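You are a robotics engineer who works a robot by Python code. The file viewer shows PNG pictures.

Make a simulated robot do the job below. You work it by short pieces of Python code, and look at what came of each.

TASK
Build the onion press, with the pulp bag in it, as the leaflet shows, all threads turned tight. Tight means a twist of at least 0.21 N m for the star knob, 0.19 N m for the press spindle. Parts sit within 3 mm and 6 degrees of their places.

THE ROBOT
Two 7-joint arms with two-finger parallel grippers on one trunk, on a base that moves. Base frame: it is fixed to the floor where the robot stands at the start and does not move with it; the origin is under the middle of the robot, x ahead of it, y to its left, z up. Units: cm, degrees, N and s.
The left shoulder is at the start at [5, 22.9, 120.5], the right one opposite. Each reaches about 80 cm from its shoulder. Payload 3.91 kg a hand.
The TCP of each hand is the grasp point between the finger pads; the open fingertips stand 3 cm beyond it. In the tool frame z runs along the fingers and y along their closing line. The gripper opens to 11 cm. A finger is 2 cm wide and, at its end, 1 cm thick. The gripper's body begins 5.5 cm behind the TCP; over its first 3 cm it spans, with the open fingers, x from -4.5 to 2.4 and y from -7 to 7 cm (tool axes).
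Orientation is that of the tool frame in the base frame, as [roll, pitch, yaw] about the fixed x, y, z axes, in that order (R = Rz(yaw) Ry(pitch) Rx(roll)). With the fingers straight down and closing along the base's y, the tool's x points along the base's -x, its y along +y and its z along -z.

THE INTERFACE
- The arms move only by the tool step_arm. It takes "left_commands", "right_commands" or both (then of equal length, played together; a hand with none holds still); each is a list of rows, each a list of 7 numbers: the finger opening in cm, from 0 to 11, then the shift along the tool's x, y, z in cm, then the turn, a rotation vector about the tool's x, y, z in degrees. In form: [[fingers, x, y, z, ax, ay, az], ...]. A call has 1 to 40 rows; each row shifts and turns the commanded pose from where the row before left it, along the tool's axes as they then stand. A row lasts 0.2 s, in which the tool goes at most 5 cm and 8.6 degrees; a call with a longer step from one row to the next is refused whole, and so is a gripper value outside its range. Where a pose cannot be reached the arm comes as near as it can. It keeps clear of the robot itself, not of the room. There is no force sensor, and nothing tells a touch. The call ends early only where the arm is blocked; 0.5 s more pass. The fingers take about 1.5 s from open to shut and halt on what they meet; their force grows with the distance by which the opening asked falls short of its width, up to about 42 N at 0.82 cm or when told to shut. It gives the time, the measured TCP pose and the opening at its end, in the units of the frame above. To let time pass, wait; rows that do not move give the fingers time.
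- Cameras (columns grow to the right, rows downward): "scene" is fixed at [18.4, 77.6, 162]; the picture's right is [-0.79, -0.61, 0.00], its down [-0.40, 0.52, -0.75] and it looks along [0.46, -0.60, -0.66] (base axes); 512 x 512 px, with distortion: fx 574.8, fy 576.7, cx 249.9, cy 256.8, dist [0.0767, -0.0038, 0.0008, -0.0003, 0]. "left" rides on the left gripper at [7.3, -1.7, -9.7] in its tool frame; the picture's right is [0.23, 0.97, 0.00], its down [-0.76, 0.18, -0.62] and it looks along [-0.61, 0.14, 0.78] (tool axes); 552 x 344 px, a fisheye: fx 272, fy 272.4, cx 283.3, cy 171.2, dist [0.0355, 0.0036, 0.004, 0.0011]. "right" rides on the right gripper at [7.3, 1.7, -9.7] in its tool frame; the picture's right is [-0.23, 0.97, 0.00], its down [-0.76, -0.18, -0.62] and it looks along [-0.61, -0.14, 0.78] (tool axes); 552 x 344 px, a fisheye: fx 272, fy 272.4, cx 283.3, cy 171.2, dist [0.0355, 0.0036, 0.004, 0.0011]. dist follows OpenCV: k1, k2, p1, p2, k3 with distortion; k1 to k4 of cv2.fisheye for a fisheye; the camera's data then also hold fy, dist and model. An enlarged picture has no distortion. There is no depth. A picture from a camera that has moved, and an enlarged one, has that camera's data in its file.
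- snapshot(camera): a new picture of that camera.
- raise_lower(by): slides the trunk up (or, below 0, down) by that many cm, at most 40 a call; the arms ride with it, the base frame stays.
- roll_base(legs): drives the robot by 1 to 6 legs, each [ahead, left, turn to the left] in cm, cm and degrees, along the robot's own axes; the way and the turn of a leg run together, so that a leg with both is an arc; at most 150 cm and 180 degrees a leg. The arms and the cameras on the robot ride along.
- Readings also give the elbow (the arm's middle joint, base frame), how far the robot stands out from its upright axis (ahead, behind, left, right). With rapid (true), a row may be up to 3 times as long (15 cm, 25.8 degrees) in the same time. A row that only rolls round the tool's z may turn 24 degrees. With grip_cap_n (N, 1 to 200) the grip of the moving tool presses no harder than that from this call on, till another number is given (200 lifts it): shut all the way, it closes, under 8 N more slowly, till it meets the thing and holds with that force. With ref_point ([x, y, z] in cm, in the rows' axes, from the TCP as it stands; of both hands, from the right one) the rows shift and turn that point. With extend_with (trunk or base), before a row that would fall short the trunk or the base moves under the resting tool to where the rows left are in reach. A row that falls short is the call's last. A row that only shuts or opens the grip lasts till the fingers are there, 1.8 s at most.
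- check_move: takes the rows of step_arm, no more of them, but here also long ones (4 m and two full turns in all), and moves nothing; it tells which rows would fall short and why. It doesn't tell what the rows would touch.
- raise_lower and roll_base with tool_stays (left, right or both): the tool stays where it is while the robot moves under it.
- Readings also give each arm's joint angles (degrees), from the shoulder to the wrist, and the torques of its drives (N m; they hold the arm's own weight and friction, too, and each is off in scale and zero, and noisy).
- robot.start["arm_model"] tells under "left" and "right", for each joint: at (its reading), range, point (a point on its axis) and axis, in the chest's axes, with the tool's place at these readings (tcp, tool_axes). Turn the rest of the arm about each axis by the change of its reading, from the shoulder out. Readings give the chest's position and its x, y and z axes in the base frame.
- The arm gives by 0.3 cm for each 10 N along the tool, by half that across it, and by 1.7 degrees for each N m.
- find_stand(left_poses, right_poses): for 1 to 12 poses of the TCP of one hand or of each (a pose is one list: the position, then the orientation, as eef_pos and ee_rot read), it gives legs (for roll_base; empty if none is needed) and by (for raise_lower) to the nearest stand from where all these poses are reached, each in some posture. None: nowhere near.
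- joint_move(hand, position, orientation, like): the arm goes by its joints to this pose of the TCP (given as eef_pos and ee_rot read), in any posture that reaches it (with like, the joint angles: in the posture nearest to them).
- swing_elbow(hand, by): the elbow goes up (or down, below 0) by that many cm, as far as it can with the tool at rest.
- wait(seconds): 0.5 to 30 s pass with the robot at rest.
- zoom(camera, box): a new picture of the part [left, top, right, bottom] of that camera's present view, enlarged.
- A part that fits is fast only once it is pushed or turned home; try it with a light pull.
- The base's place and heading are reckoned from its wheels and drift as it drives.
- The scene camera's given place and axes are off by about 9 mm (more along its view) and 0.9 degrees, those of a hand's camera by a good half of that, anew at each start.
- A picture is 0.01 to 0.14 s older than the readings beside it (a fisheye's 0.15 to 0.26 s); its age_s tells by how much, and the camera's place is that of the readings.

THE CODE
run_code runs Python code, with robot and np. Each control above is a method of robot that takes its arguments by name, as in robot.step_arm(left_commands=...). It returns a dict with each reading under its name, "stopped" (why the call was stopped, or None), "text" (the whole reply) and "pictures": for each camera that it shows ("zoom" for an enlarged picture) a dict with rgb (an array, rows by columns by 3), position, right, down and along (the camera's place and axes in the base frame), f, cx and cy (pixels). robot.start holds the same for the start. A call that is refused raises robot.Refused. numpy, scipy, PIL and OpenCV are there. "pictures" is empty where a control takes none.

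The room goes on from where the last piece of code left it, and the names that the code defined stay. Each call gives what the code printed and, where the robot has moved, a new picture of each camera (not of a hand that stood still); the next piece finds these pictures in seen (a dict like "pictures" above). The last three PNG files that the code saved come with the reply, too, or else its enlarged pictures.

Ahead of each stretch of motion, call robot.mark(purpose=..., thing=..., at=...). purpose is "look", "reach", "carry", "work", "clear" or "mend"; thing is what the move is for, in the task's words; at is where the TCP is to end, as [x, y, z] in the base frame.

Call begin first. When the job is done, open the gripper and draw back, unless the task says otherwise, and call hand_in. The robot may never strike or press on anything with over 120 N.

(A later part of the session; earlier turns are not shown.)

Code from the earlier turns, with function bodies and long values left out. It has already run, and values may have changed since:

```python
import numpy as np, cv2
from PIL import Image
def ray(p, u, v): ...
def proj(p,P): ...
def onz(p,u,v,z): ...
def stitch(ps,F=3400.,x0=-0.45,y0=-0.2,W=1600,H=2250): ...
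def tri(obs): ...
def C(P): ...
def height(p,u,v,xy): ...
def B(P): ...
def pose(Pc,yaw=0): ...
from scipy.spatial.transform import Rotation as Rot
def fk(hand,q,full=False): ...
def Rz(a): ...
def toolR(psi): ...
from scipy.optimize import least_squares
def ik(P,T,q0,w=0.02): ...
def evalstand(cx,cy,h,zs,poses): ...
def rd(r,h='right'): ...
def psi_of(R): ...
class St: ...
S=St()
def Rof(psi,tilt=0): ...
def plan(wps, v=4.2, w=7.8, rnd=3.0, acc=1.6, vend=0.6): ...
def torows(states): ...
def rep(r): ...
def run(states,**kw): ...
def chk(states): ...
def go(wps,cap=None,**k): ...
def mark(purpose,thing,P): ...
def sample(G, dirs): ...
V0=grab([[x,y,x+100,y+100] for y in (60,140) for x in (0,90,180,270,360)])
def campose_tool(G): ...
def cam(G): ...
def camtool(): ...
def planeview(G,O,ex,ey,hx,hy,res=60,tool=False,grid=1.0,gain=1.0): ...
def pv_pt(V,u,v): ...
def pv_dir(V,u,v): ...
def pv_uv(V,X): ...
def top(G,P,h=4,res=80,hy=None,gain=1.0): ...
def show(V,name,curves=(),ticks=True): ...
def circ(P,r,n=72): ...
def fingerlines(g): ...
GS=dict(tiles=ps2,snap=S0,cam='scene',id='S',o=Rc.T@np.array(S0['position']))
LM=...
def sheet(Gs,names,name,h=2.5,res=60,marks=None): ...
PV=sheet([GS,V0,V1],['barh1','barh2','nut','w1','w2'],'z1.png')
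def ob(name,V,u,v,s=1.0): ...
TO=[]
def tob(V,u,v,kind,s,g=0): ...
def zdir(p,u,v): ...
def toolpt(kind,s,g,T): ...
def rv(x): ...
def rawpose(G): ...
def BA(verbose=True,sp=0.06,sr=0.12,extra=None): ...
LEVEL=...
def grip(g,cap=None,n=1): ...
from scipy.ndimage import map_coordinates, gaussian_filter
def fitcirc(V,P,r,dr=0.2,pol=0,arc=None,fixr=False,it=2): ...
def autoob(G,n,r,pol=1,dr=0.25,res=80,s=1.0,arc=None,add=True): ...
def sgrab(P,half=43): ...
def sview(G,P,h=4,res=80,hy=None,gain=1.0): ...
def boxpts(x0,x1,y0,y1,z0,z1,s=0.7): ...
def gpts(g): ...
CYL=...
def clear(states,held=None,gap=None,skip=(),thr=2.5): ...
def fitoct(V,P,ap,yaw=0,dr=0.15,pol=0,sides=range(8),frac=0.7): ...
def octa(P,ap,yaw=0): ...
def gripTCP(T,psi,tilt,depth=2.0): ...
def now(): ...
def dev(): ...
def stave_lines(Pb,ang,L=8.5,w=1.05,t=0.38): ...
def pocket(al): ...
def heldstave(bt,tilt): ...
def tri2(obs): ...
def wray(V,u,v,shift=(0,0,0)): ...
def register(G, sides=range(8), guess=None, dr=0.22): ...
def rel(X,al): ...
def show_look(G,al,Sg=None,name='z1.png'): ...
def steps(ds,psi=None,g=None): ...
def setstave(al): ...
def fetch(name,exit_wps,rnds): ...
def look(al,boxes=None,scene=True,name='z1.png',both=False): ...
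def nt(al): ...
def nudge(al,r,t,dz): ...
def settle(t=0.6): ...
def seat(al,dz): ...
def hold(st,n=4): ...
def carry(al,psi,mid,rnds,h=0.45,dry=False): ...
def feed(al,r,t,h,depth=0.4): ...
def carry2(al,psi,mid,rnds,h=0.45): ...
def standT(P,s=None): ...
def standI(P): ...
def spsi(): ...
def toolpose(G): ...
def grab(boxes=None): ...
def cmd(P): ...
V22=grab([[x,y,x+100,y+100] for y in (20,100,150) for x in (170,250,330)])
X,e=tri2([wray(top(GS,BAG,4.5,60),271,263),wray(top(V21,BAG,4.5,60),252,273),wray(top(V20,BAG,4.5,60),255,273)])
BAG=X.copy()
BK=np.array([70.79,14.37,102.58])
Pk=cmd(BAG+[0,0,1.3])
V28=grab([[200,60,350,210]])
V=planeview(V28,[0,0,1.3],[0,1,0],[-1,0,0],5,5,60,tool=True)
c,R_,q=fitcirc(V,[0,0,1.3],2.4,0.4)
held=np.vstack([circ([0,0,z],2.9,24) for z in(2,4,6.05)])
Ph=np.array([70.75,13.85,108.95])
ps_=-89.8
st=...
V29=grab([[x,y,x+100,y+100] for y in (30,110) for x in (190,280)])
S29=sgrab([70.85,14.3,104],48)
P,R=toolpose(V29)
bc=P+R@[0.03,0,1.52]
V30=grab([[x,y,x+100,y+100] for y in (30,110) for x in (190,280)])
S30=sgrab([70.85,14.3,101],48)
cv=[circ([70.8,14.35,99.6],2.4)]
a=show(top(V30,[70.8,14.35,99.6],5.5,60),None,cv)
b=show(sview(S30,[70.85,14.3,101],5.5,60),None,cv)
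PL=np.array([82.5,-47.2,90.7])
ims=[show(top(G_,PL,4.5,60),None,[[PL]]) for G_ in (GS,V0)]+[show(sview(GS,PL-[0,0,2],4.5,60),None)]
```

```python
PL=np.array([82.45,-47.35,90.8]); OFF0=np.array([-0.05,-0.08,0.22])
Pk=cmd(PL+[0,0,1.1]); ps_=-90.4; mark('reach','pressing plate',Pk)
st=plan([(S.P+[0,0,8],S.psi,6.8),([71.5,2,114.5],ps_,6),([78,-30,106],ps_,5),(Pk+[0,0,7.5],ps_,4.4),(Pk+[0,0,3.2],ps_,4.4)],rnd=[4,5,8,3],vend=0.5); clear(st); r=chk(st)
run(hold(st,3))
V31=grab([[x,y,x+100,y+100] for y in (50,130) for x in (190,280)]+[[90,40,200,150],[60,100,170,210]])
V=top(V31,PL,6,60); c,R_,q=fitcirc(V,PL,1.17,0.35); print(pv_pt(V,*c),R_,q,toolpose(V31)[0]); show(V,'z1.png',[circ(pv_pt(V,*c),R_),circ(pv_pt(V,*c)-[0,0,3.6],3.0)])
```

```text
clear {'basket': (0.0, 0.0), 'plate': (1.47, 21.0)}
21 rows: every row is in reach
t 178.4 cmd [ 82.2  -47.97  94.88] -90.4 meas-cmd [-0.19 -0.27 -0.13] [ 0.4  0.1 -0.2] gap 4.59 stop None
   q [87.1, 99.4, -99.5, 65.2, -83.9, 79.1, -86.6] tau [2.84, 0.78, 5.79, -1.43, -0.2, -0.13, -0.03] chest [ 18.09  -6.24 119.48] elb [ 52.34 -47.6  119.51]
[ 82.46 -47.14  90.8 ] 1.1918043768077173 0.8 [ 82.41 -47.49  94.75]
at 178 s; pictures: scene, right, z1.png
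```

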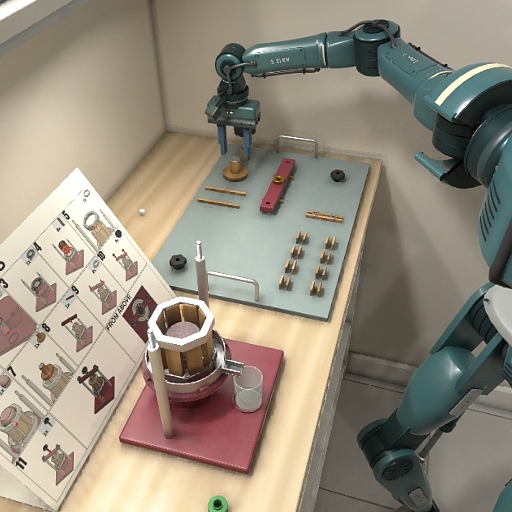

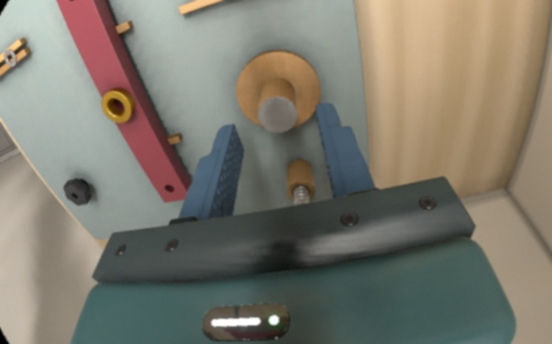

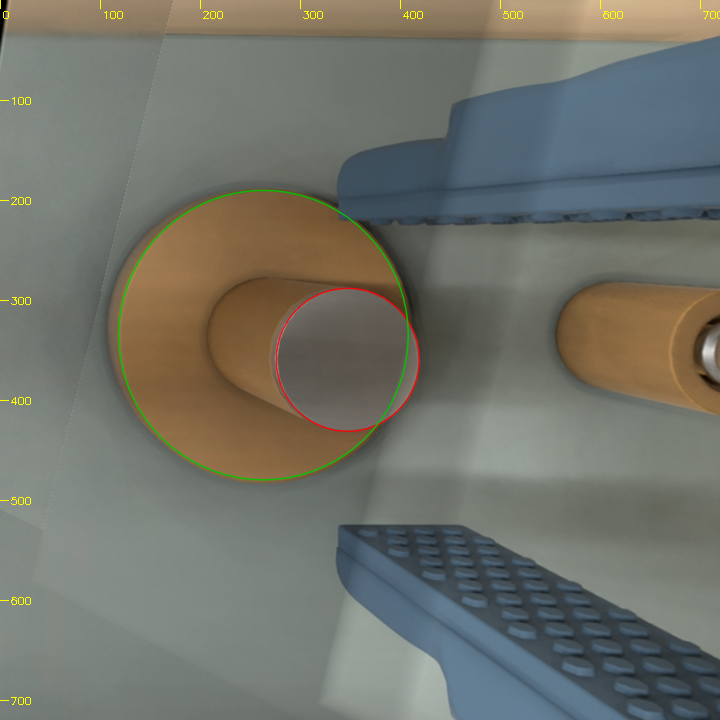

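```python
go([(S.P+[0.05,0.33,-1.3],S.psi,4.2),(S.P+[0.05,0.33,-2.85],S.psi,4.0)],rnd=0.6,acc=0.9,vend=0.4); grip(0,25)
V32=grab([[215,50,340,175]]); V=planeview(V32,[0,0,1.1],[0,1,0],[-1,0,0],4,4.5,70,tool=True); c,R_,q=fitcirc(V,[0,0,1.1],1.19,0.35); print(pv_pt(V,*c),R_,q); show(V,'z2.png',[circ([0,0,1.1],1.19),circ([0,0,4.7],3.05)])
CYL.pop('plate'); held=np.vstack([circ([0,0,z],3.05,24) for z in(4.7,5.7)])
Ph=np.array([70.70,13.85,102.58+0.6+5.7-0.3]); ps_=-89.8
st=plan([(S.P+[0,0,6],S.psi,0),([63,-3,109.5],ps_,0),([63,13.3,111],ps_,0),(Ph+[0,0,1.8],ps_,0),(Ph,ps_,0)],rnd=[3,7,4,1.2],acc=1.3,vend=0.35); clear(st,held,gap=2.4); r=chk(st)
mark('carry','pressing plate',Ph-[0,0,3.6]); run(hold(st))
V33=grab([[x,y,x+100,y+100] for y in (30,110) for x in (190,280)]); S33=sgrab([70.85,14.3,104],48)
Va=top(V33,BK,5.5,75); Vb=sview(S33,[70.85,14.3,104],5.5,75); Image.fromarray(np.hstack([show(Va,None,[octa(BK,3.35,0.4)]),show(Vb,None)])).save('z1.png')
```

```text
t 180.0 cmd [ 82.25 -47.64  92.03] -90.4 meas-cmd [-0.28 -0.09 -0.1 ] [ 0.4  0.2 -0.1] gap 3.98 stop None
   q [84.6, 97.9, -103.5, 64.7, -80.6, 73.5, -86.6] tau [2.48, 0.77, 5.36, -1.98, -0.14, -0.26, -0.07] chest [ 18.09  -6.24 119.48] elb [ 52.96 -47.13 119.11]
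t 181.2 cmd [ 82.25 -47.64  92.03] -90.4 meas-cmd [-0.28 -0.1  -0.13] [ 0.4  0.2 -0.1] gap 2.32 stop None
   q [84.5, 97.9, -103.5, 64.7, -80.5, 73.4, -86.6] tau [3.06, 1.16, 5.77, -1.79, -0.19, -0.17, 0.0] chest [ 18.09  -6.24 119.48] elb [ 52.96 -47.13 119.11]
[-0.13 -0.03  1.1 ] 1.1878213732259473 0.7
clear {'spindle': (2.06, 0.0), 'basket': (0.43, 23.0)}
23 rows: every row is in reach
t 186.7 cmd [ 70.7   13.85 108.58] -89.8 meas-cmd [0.09 0.18 0.27] [ 0.2  0.1 -0.3] gap 2.32 stop None
   q [95.7, 30.3, -84.7, 77.6, -86.8, 98.7, -4.4] tau [13.14, -0.61, 6.53, -0.87, -0.19, -0.17, -0.01] chest [ 18.22  -6.32 120.05] elb [ 66.29 -15.49 123.18]
at 187 s; pictures: scene, right, z2.png, z1.png
```

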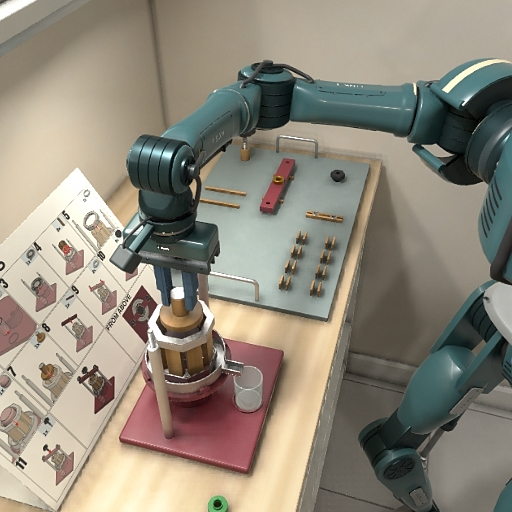

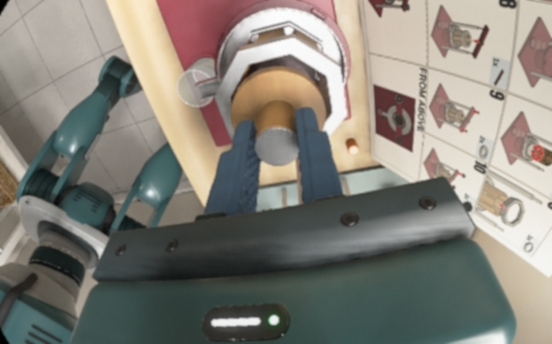

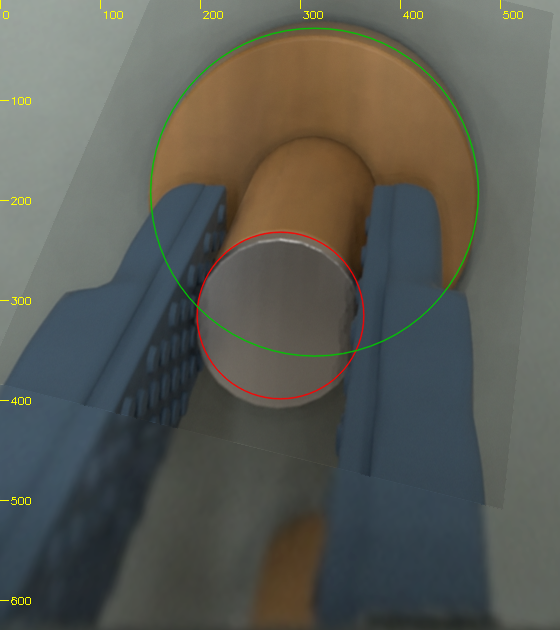

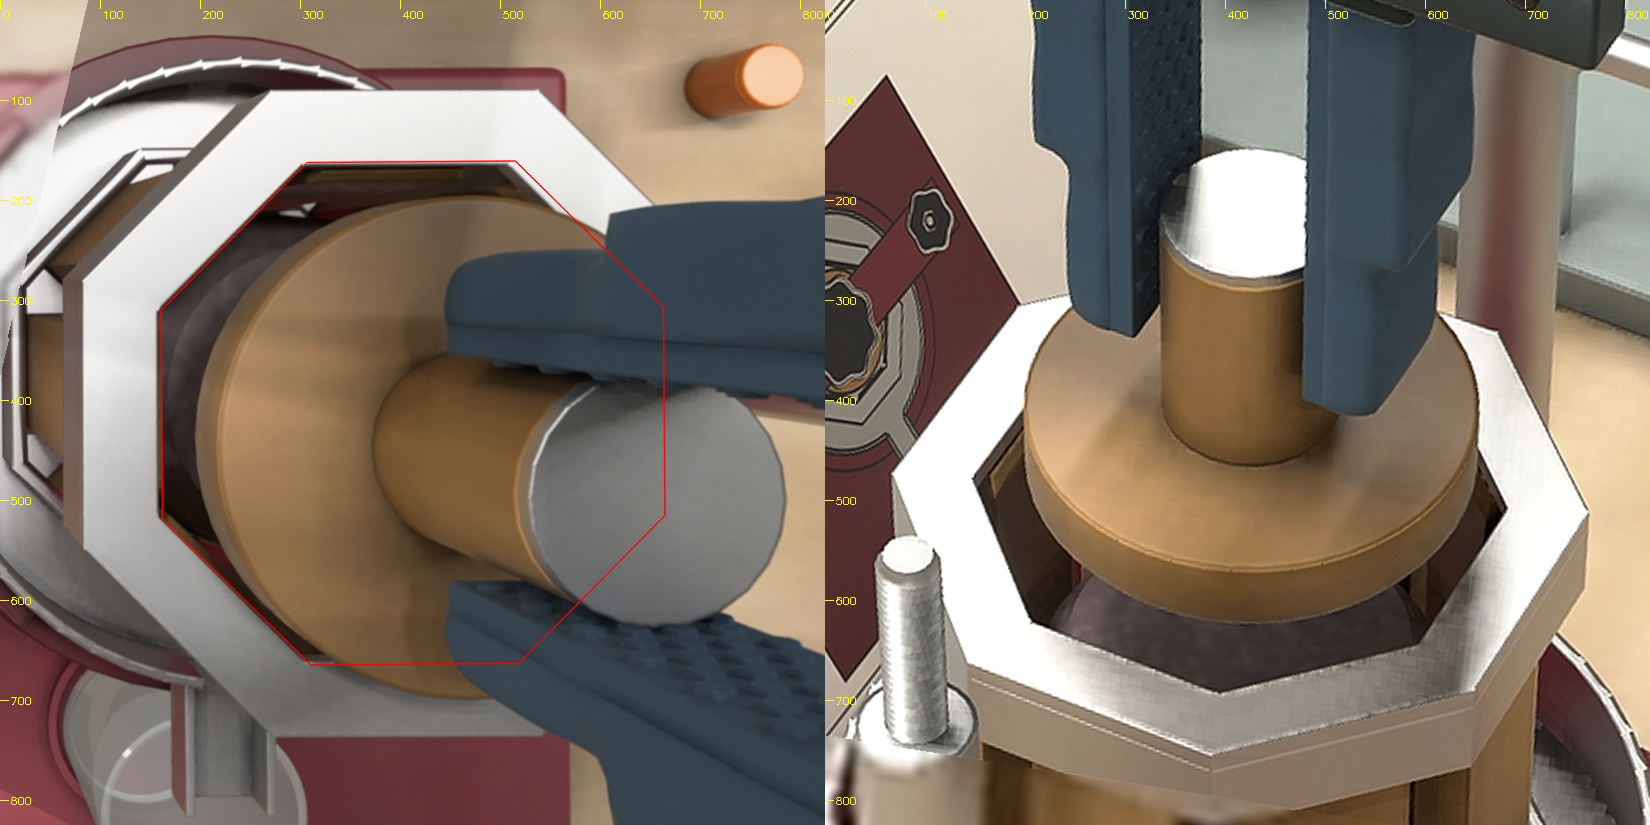

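```python
X,e=tri2([wray(Va,658,499,[0.02,-0.04,0]),wray(Vb,426,212)]); print(X,e,X-BK, toolpose(V33)[0])
c,R_,q=fitcirc(top(S33,X-[0,0,3.6],4,70),X-[0,0,3.6],3.0,0.3,arc=(90,270)); print(R_,q,pv_pt(top(S33,X-[0,0,3.6],4,70),*c))
```

```text
[ 70.59  14.47 107.94] [0.02462121961846361, 0.02462121961845965] [-0.2   0.1   5.36] [ 70.57  14.49 108.81]
3.031932786424864 0.7777777777777778 [ 70.61  14.37 104.34]
at 187 s; pictures: none, as the robot has not moved
```

```python
steps([[0.18,-0.05,-0.15],[0,0,-0.2],[0,0,-0.35],[0,0,-0.4],[0,0,-0.4],[0,0,-0.3],[0,0,0],[0,0,0]])
S34=sgrab([70.85,14.3,103],48); show(sview(S34,[70.85,14.3,103],5.5,65),'z1.png')
```

```text
t 188.4 cmd [ 70.88  13.8  106.78] -89.8 meas-cmd [ 0.18 -0.01  0.22] [ 0.2  0.  -0.3] gap 2.32 stop None
   q [94.0, 30.7, -85.3, 78.0, -87.9, 97.0, -4.7] tau [12.57, 0.03, 6.56, -0.95, -0.22, -0.2, -0.04] chest [ 18.22  -6.32 120.05] elb [ 66.45 -15.57 122.31]
at 188 s; pictures: scene, right, z1.png
```

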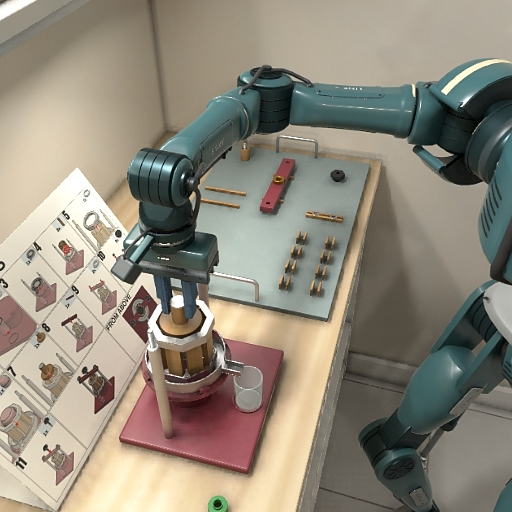

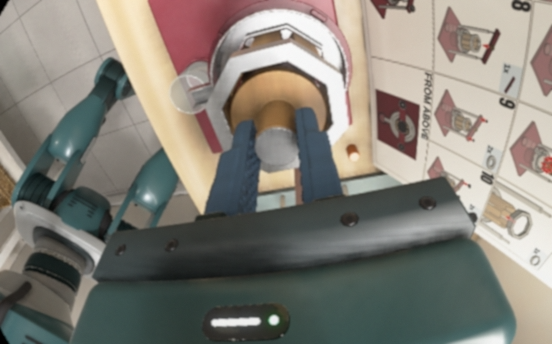

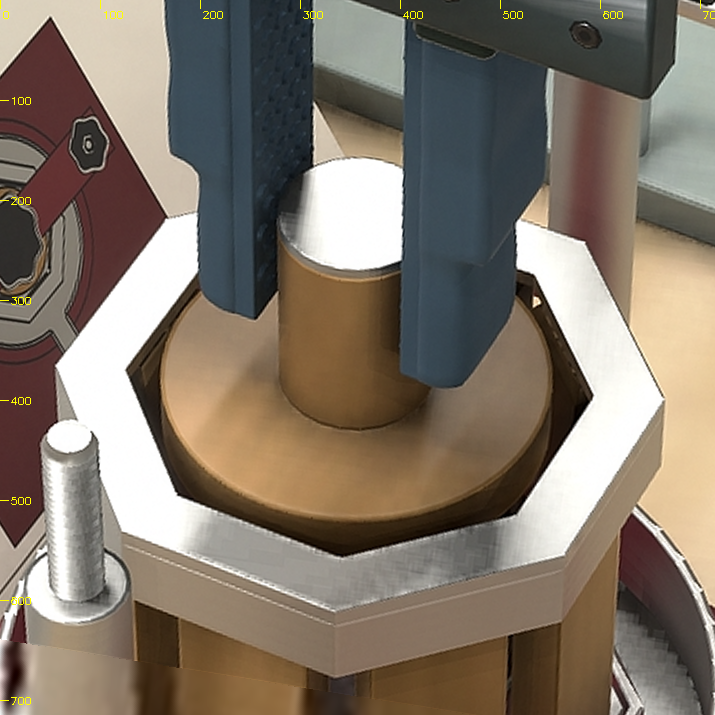

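```python
steps([[-0.03,0,-0.5],[0,0,-0.6],[0,0,-0.5],[0,0,-0.3],[0,0,-0.12],[0,0,0]])
mark('clear','pressing plate',S.P+[0,0,5]); grip(3.3)
S35=sgrab([70.85,14.3,102],48); show(sview(S35,[70.85,14.3,102],5.5,55),'z2.png',[circ([70.79,14.37,104.15],1.2)])
CYL['stem']=(70.8,14.35,1.25,104.2)
u=(LM['barh1']-LM['barh2']); u/=np.linalg.norm(u); BC=(LM['barh1']+LM['barh2'])/2; byaw=np.degrees(np.arctan2(-u[0],u[1])); print(BC,byaw)
OFF0=np.array([-0.12,-0.1,0.1])
Pk=cmd(BC+2.3*u+[0,0,1.8]); ps_=-90+byaw-spsi()+0.15; mark('reach','crossbar',Pk)
st=plan([(S.P+[0,0,9.5],S.psi,3.3),([70.8,2,114.5],ps_,4.6),([70.8,-26,106],ps_,5),(Pk+[0,0,7.5],ps_,5),(Pk+[0,0,2.6],ps_,5)],rnd=[4,5,8,3],vend=0.5); clear(st); r=chk(st)
run(hold(st,3))
V36=grab([[x,y,x+100,y+100] for y in (0,80,140) for x in (200,270)]+[[110,130,210,230]])
show(top(V36,BC+[0,2,0],9.5,60,hy=4),'z1.png',[[LM['barh1']],[LM['nut']]]); print(toolpose(V36)[0],psi_of(toolpose(V36)[1]))
```

```text
t 189.7 cmd [ 70.85  13.8  104.76] -89.8 meas-cmd [0.16 0.04 0.35] [ 0.4  0.  -0.3] gap 2.32 stop None
   q [92.2, 31.2, -86.0, 78.6, -89.1, 95.1, -4.7] tau [11.55, -0.5, 5.28, -0.95, -0.16, -0.11, 0.0] chest [ 18.19  -6.34 120.06] elb [ 66.86 -15.91 121.16]
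t 190.3 cmd [ 70.85  13.8  104.76] -89.8 meas-cmd [ 0.17 -0.01  0.16] [ 0.4  0.  -0.2] gap 3.3 stop None
   q [92.0, 31.2, -86.0, 78.8, -89.2, 94.9, -4.6] tau [12.56, 0.27, 6.49, -0.81, -0.25, -0.2, -0.03] chest [ 18.22  -6.32 120.04] elb [ 66.42 -15.87 121.19]
[ 70.9  -43.94  88.35] -0.9735632223101781
clear {'studR': (2.43, 5.3), 'basket': (-0.69, 0.0), 'stem': (0.29, 1.3)}
20 rows: every row is in reach
t 195.0 cmd [ 70.8  -42.15  92.65] -91.25 meas-cmd [-0.19  0.22 -0.07] [ 0.3  -0.11 -0.25] gap 4.98 stop None
   q [90.3, 118.1, -105.0, 102.9, -93.2, 75.4, -65.6] tau [-0.11, 0.11, 6.55, -0.4, -0.23, -0.11, -0.01] chest [ 18.16  -6.33 119.88] elb [ 42.97 -51.57 119.47]
[ 71.04 -41.51  92.78] -91.02564381065211
at 195 s; pictures: scene, right, z2.png, z1.png
```

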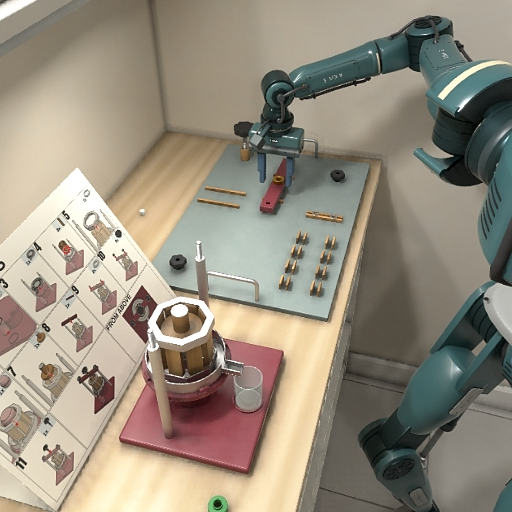

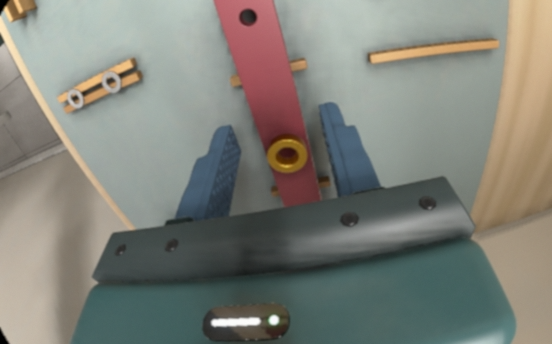

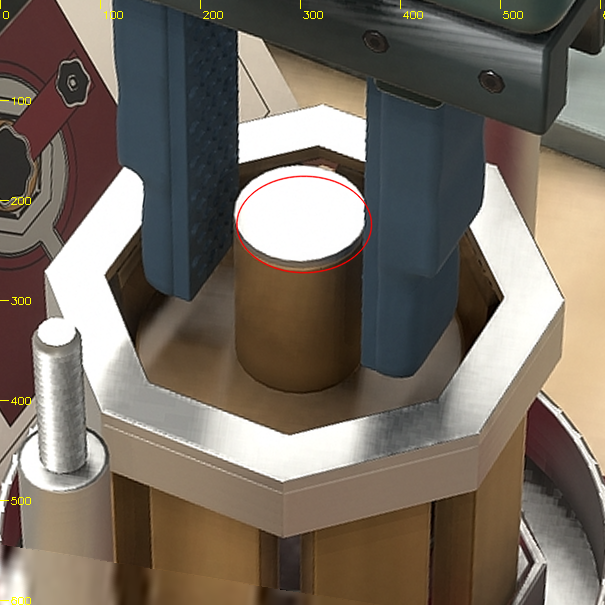

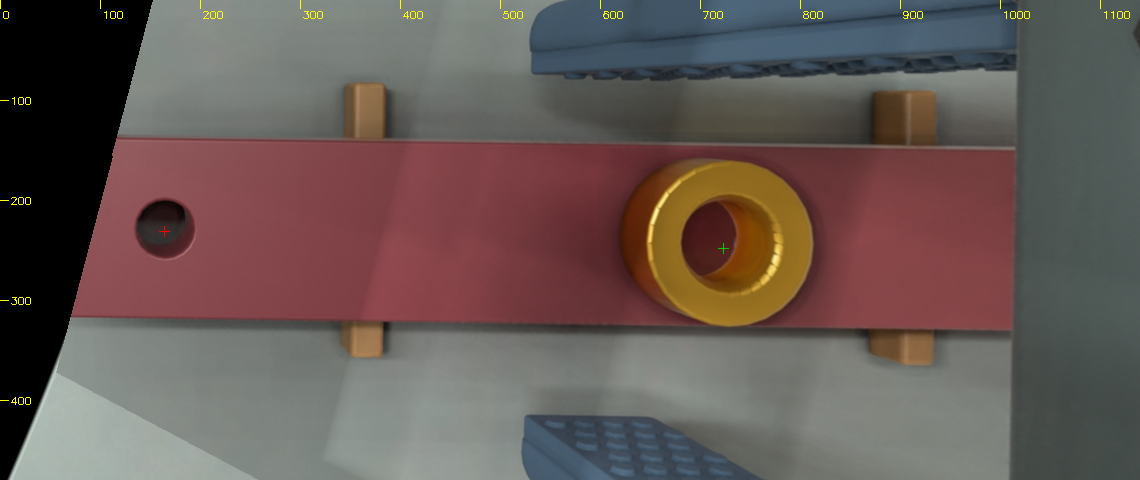

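```python
go([(S.P+[-0.05,0,-1.2],S.psi+0.15,4.6),(S.P+[-0.05,0,-2.62],S.psi+0.15,4.4)],rnd=0.6,acc=0.9,vend=0.4); grip(0,40)
V37=grab([[200,0,300,100],[230,100,340,210]]); V=planeview(V37,[0,0,1.8],[1,0,0],[0,1,0],8,2.5,80,tool=True); c,R_,q=fitcirc(V,[6.33,0,1.8],0.475,0.2,1); hole_t=pv_pt(V,*c); print(hole_t,R_,q); show(V,'z2.png',[circ(hole_t,R_),np.array([[-8,1.5,1.8],[8,1.5,1.8]]),np.array([[-8,-1.5,1.8],[8,-1.5,1.8]])])
held=boxpts(-12.8,8.0,-1.5,1.5,1.8,3.3)
pyaw=0.39; ps_=-90+pyaw-0.15
Ph=np.array([70.79+0.043,23.02-hole_t[0],109.7+0.8+3.25])-np.array([0.0,0.52,0.3]); print(Ph)
st=plan([(S.P+[0,0,6],S.psi,0),([70,-22,110],-90.5,0),([70.5,-4,116.5],ps_,0),(Ph+[0,0,3],ps_,0),(Ph,ps_,0)],rnd=[3,6,6,2],acc=1.3,vend=0.35); clear(st,held,gap=3); r=chk(st)
```

```text
t 196.2 cmd [ 70.75 -42.15  90.03] -91.1 meas-cmd [-0.18  0.1   0.05] [ 0.3  -0.01 -0.4 ] gap 4.47 stop None
   q [89.4, 116.4, -109.6, 101.4, -93.5, 70.0, -65.4] tau [-0.15, 0.61, 5.92, -0.3, -0.23, -0.21, -0.06] chest [ 18.17  -6.33 119.89] elb [ 44.03 -51.56 119.37]
t 197.0 cmd [ 70.75 -42.15  90.03] -91.1 meas-cmd [-0.2   0.07  0.03] [ 0.3  -0.11 -0.4 ] gap 3.0 stop None
   q [89.4, 116.5, -109.7, 101.4, -93.6, 69.9, -65.4] tau [0.39, 0.61, 6.1, -0.69, -0.19, -0.17, 0.0] chest [ 18.16  -6.33 119.89] elb [ 44.03 -51.56 119.37]
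[ 6.35 -0.08  1.8 ] 0.4904904328702256 0.9666666666666667
[ 70.83  16.15 113.45]
clear {'studR': (0.6, 21.0), 'studL': (0.6, 21.0)}
21 rows: every row is in reach
at 197 s; pictures: scene, right, z2.png
```

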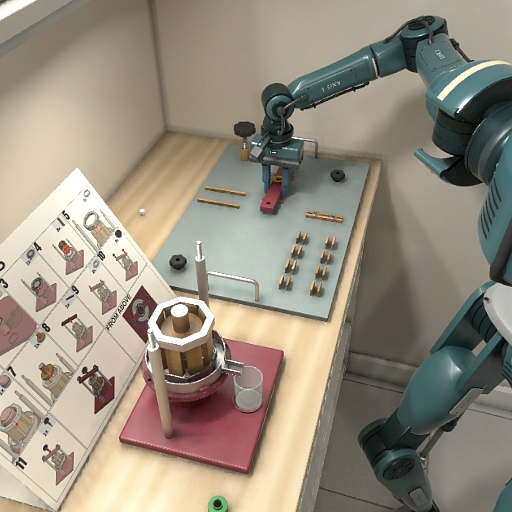

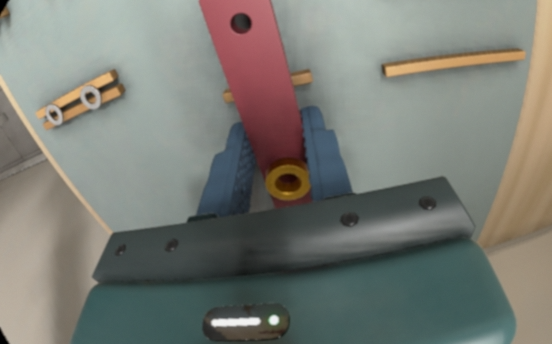

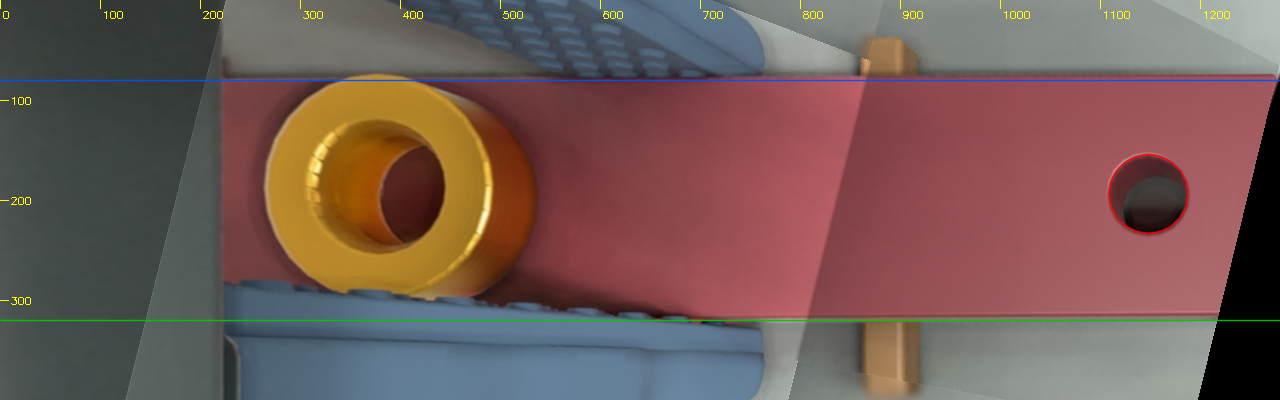

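```python
mark('carry','crossbar',Ph-[0,0,3.8]); run(hold(st))
V38=grab([[195,0,287,92],[270,0,362,92],[230,100,340,210],[130,0,222,92]]); S38=sgrab([70.8,21,110],43); S38['tiles']+=sgrab([70.8,10,110],43)['tiles']
P,R=toolpose(V38); print(P,psi_of(R),P+R@hole_t)
show(top(V38,[70.8,22,P[2]-1.8],3,150,hy=2.5,gain=1.3),'z1.png'); show(sview(S38,[70.8,15,111],7,70,hy=9),'z2.png')
```

```text
t 202.1 cmd [ 70.83  16.15 113.45] -89.76 meas-cmd [0.32 0.1  0.14] [ 0.2   0.1  -0.34] gap 2.99 stop None
   q [101.9, 24.5, -87.4, 68.2, -82.5, 100.7, -7.7] tau [15.28, -0.32, 7.24, -1.62, -0.29, -0.07, 0.01] chest [ 18.24  -6.27 120.66] elb [ 65.34 -12.74 126.56]
[ 71.1   16.84 113.59] -89.43989287263669 [ 70.95  23.2  111.82]
at 202 s; pictures: scene, right, z1.png, z2.png
```

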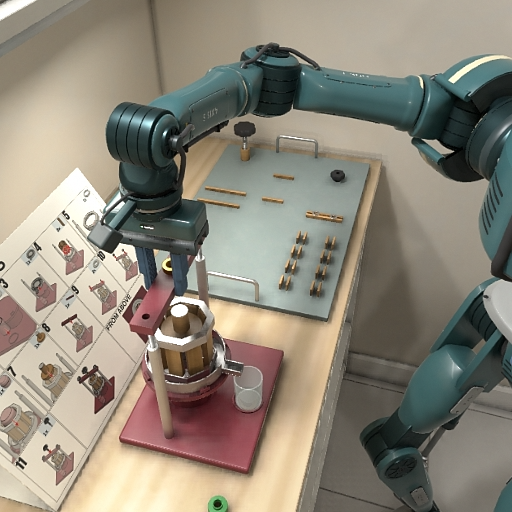

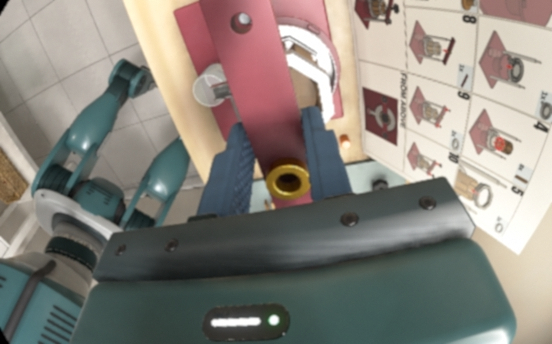

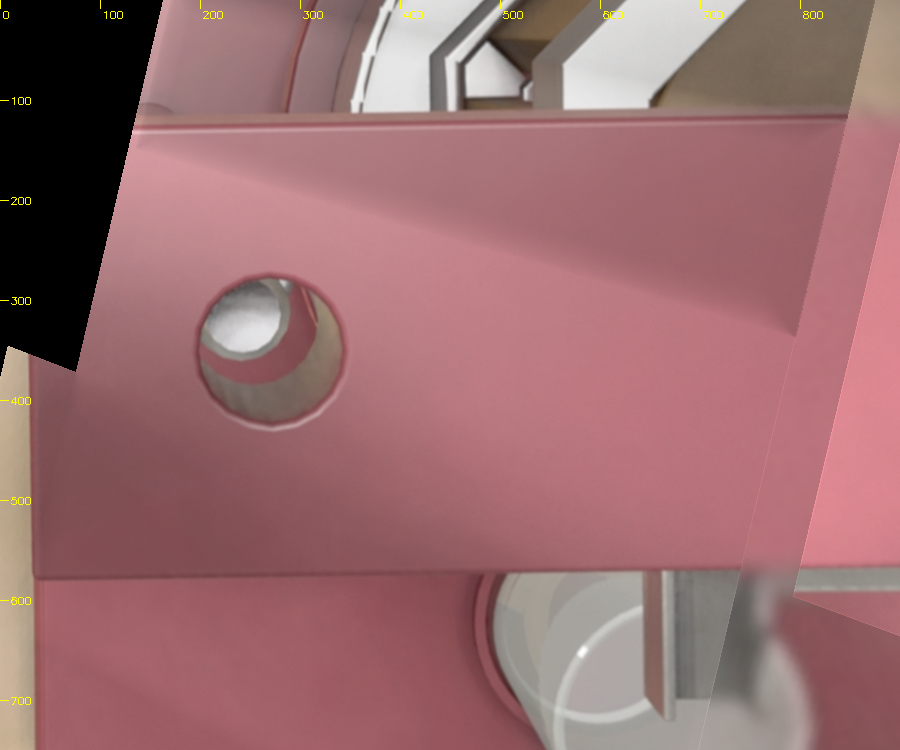

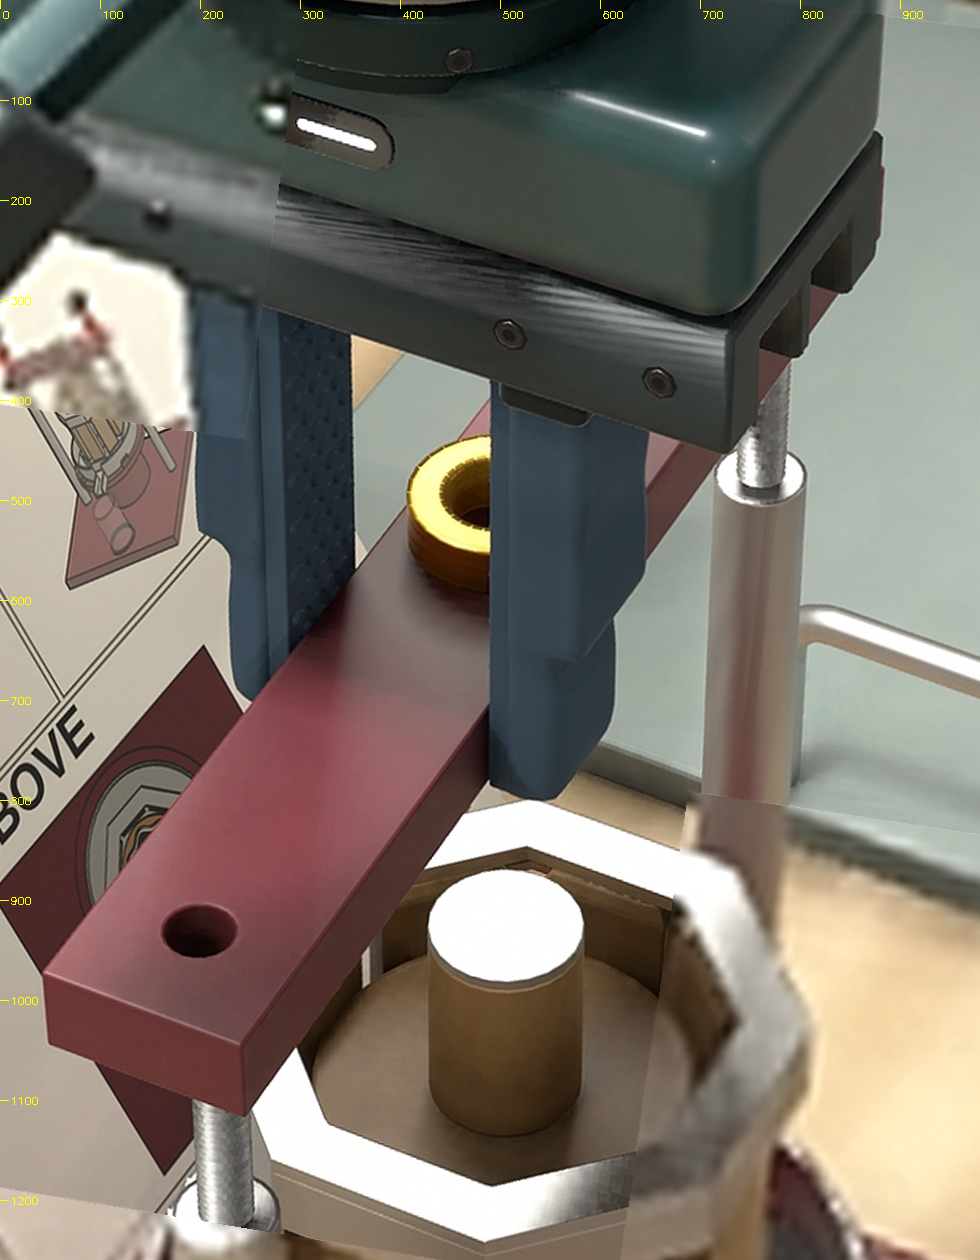

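```python
Va=top(V38,[70.8,22,P[2]-1.8],3,150,hy=2.5); Vb=sview(S38,[70.8,15,111],7,70,hy=9)
for n,a,b in [('b38h',(271,351),(200,930)),('b38c',(35,578),(243,1044))]: LM[n]=pv_pt(Va,*a); ob(n,Va,*a); ob(n,Vb,*b)
LEVEL.append(['b38h','b38c'])
ob('topL',Va,243,316,1.5); ob('topL',PV[('S','topL')],123,178)
for kind,s,u_,v_ in [('scrO',-1,659,381),('scrI',-1,509,333)]: TO.append((kind,s,3.0,pv_dir(Vb,u_,v_),V38))
BA(False)
P,R=toolpose(V38); print('tool',P,psi_of(R),np.degrees(Rot.from_matrix(R@toolR(psi_of(R)).T).as_rotvec()))
for n in ('b38h','b38c','topL','shL','shR'): print(n,LM[n])
zb=LM['b38h'][2]
Vs=top(S38,[70.9,15,zb],11.5,70,hy=3.5); xh=LM['b38h']
show(Vs,'z1.png',[np.array([[xh[0]+s*1.5,26,zb],[xh[0]+s*1.5+22*np.tan(np.radians(0.39)),4,zb]]) for s in(-1,1)])
Vh=top(V38,[70.9,18,zb],7,110,hy=2.5,gain=1.3)
show(Vh,'z2.png',[np.array([[xh[0]+s*1.5,xh[1],zb],[xh[0]+s*1.5+17.55*np.tan(np.radians(0.39)),xh[1]-17.55,zb]]) for s in(-1,1)])
```

```text
cost 45.200578145608695 dc [ 0.31  0.4  -1.09] [0.03 0.02 0.05] dr [-0.23 -0.23  0.57] [0.06 0.09 0.07]
scene [-0.11 -0.74  0.47  0.02 -1.04 -0.42] [0.15 0.12 0.2  0.07 0.09 0.07]
T [ 0.94  0.08  0.39  2.29  4.58  2.52 -6.41  0.96  0.04] stands [-0.08  0.53  0.48]
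tool [ 71.04  16.67 113.66] -89.35730631303383 [0.26 0.1  0.  ]
b38h [ 70.93  23.04 112.07]
b38c [ 69.43  24.58 112.07]
topL [ 70.77  23.02 109.57]
shL [ 70.77  23.03 106.57]
shR [ 70.9    5.44 106.56]
at 202 s; pictures: z1.png, z2.png
```

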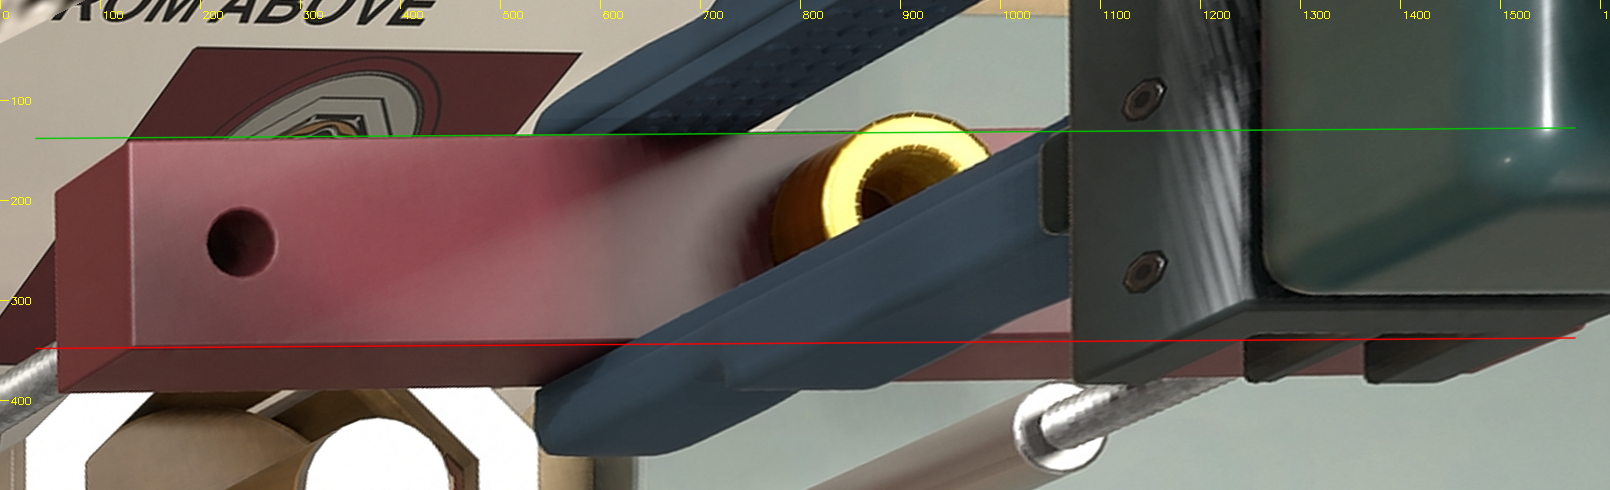

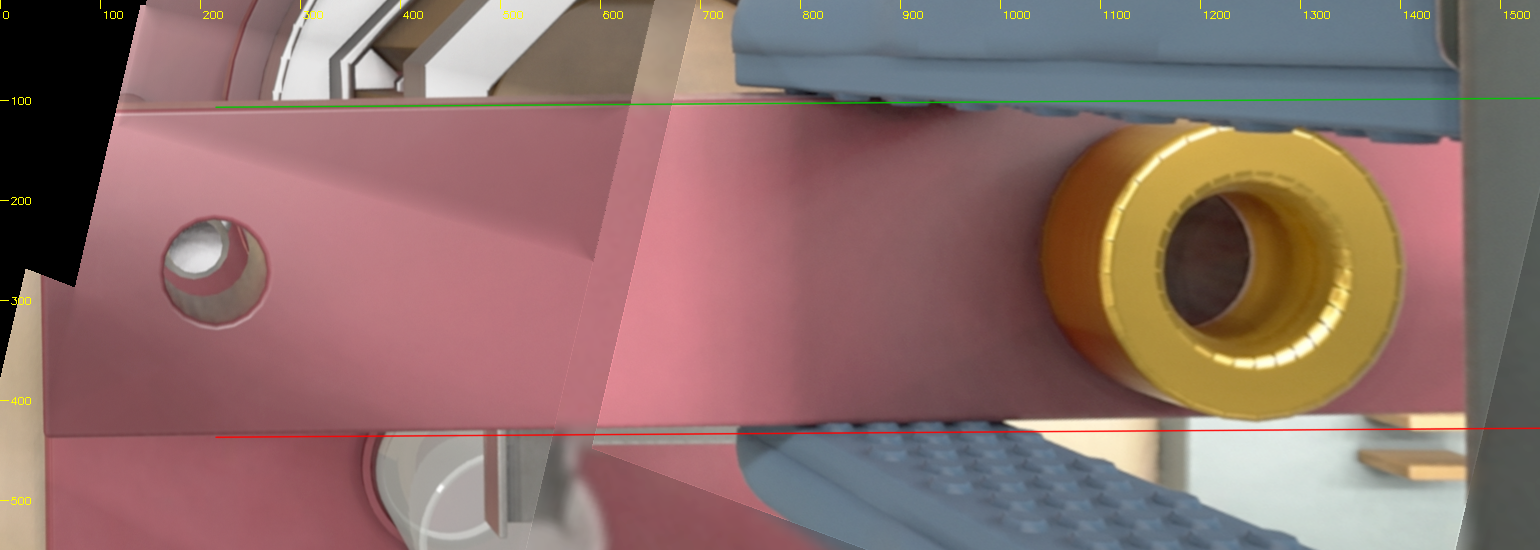

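```python
steps([[-0.215,-0.02,-0.25],[0,0,-0.3],[0,0,-0.15],[0,0,0],[0,0,0],[0,0,0]],psi=S.psi-0.5)
def edge_line(V,p0,p1,dr=0.15,pol=0,n=40):
    g=gaussian_filter(V['rgb'].astype(float),(1,1,0)); p0,p1=np.array(p0,float),np.array(p1,float); pts=[]
    for s in np.linspace(0,1,n):
        t=np.arange(-dr,dr,0.004); Q=p0+(p1-p0)*s+np.outer(t,[1,0,0]); uv=pv_uv(V,Q)
        pr=np.stack([map_coordinates(g[...,c],[uv[:,1],uv[:,0]],order=1) for c in range(3)],-1); d=np.gradient(pr,axis=0)
        pts.append(Q[(np.linalg.norm(d,axis=-1) if pol==0 else pol*d.sum(-1)).argmax()])
    return np.array(pts)
V39=grab([[195,0,287,92],[215,60,307,152],[230,120,330,220]]); S39=sgrab([70.8,21,110],43); S39['tiles']+=sgrab([70.8,10,110],43)['tiles']
P,R=toolpose(V39); print(P,psi_of(R)); zb=P[2]-1.59
Va=top(V39,[70.8,23,zb],1.5,200,gain=1.3); a=show(Va,None); Vb=sview(S39,[70.8,23,110.5],1.5,200); b=show(Vb,None); Image.fromarray(np.hstack([a,b])).save('z1.png')
Vs=top(S39,[70.9,15,zb],11.5,100,hy=3.5); Vh=top(V39,[70.9,18,zb],7,110,hy=2.5,gain=1.3)
for nm,V_,x0,segs in (('scene front',Vs,69.32,[(24,18),(11.9,11.3)]),('scene back',Vs,72.3,[(23.5,19.5),(13.4,12.5)]),('hand front',Vh,69.32,[(24,20),(15.5,14.6)])):
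    pts=np.vstack([edge_line(V_,[x0,a_,zb],[x0,b_,zb],0.22,n=15) for a_,b_ in segs]); so=least_squares(lambda c:pts[:,0]-c[0]+np.radians(c[1])*(pts[:,1]-23.02),[x0,0],loss='cauchy',f_scale=0.01); print(nm,so.x,np.mean(np.abs(so.fun)<0.02))
show(Vs,'z2.png',[np.array([[70.77+s*1.5,23.02,zb],[70.9+s*1.5,5.44,zb]]) for s in(-1,1)])
```

```text
t 203.4 cmd [ 70.62  16.13 112.75] -90.26 meas-cmd [0.15 0.13 0.22] [ 0.2  -0.   -0.24] gap 2.99 stop None
   q [101.4, 24.8, -87.6, 69.7, -82.7, 100.1, -6.0] tau [15.19, 0.03, 7.46, -1.58, -0.21, -0.06, -0.01] chest [ 18.24  -6.27 120.66] elb [ 65.17 -13.05 126.26]
[ 70.51  16.8  112.95] -90.04768252198862
scene front [69.15  0.32] 0.9
scene back [72.04  1.38] 0.4
hand front [69.19  0.7 ] 0.13333333333333333
at 203 s; pictures: scene, right, z1.png
```

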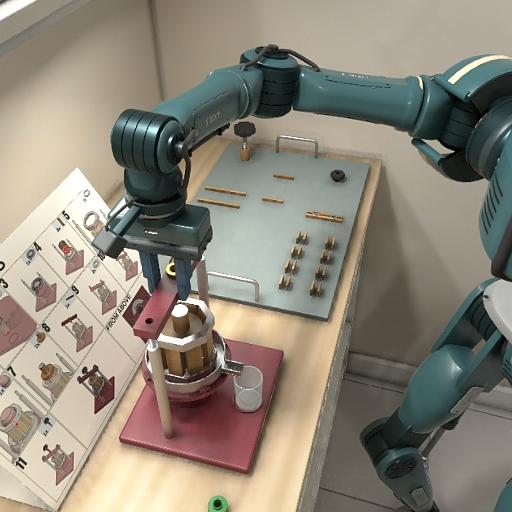

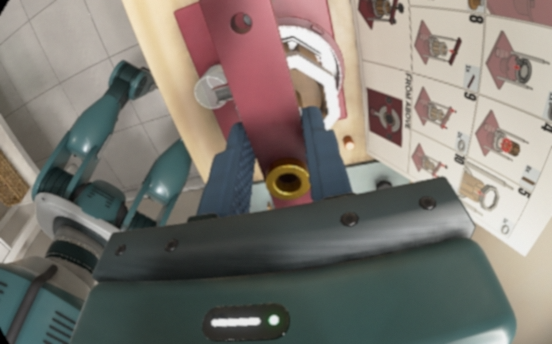

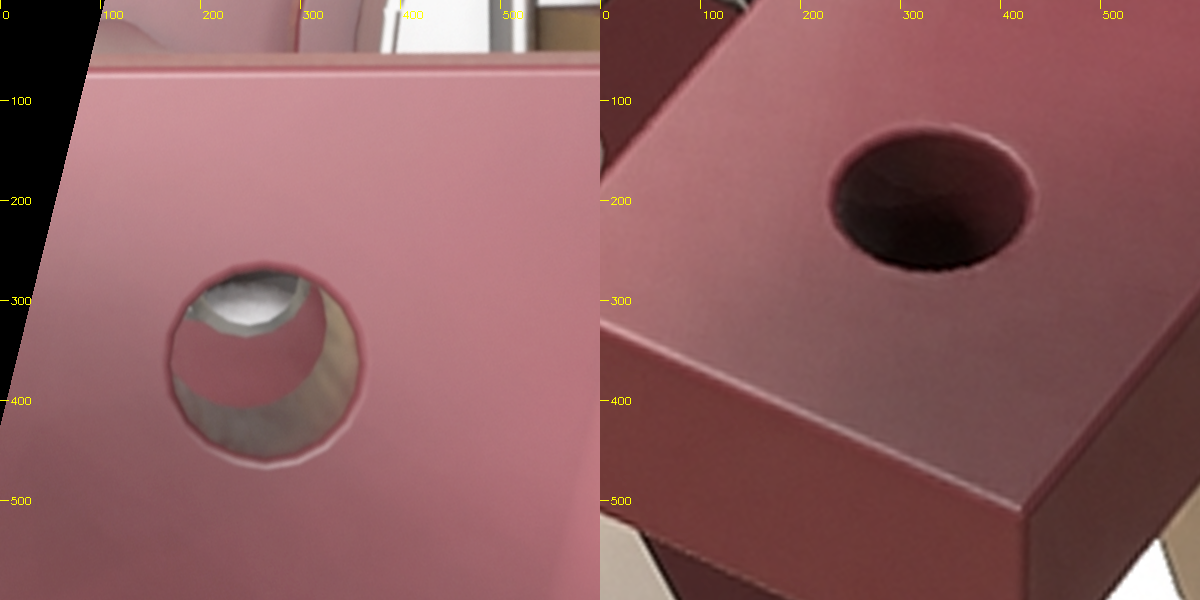

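```python
def hole_offset(Va,Vb,ha,hb,sa):
    # shift the hand camera sideways so that the stud's top lies on its known place, then triangulate the hole
    o,d=wray(Va,*sa); T=LM['topL']; sh=T-(o+d*(T[2]-o[2])/d[2])
    X,e=tri2([wray(Va,*ha,sh),wray(Vb,*hb)]); print('shift',sh,'hole-stud',X-T,np.round(e,3)); return X
X=hole_offset(Va,Vb,(266,364),(332,200),(244,272))
Vs=top(S39,[70.9,15,X[2]],11.5,70,hy=3.5)
show(Vs,'z2.png',[np.array([[70.77+s*1.5,23.02,X[2]],[70.9+s*1.5,5.44,X[2]]]) for s in(-1,1)])
```

```text
shift [ 0.07 -0.1   0.  ] hole-stud [-0.2   0.05  1.85] [0.01 0.01]
at 203 s; pictures: z2.png
```

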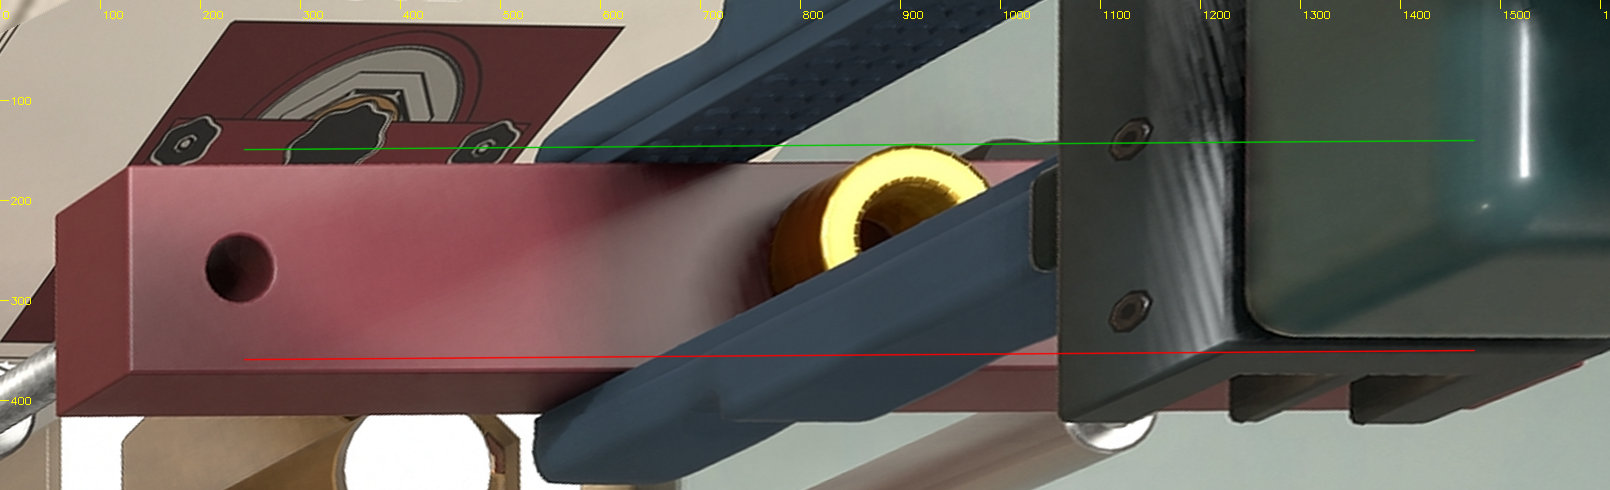

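```python
steps([[0.13,-0.04,-0.05],[0,0,-0.08],[0,0,0],[0,0,0],[0,0,0]])
V40=grab([[195,0,287,92]]); S40=sgrab([70.8,21,110],43)
P,R=toolpose(V40); zb=P[2]-1.55
Va=top(V40,[70.8,23,zb],1.5,200,gain=1.3); a=show(Va,None); Vb=sview(S40,[70.8,23,110.5],1.5,200); b=show(Vb,None); Image.fromarray(np.hstack([a,b])).save('z1.png')
```

```text
t 204.5 cmd [ 70.75  16.09 112.62] -90.26 meas-cmd [ 0.29  0.02 -0.03] [ 0.2  -0.   -0.24] gap 2.99 stop None
   q [101.1, 25.0, -87.7, 69.7, -82.9, 99.8, -6.3] tau [15.63, 0.17, 7.74, -1.62, -0.22, -0.05, -0.01] chest [ 18.24  -6.27 120.66] elb [ 65.44 -12.81 126.27]
at 205 s; pictures: scene, right, z1.png
```

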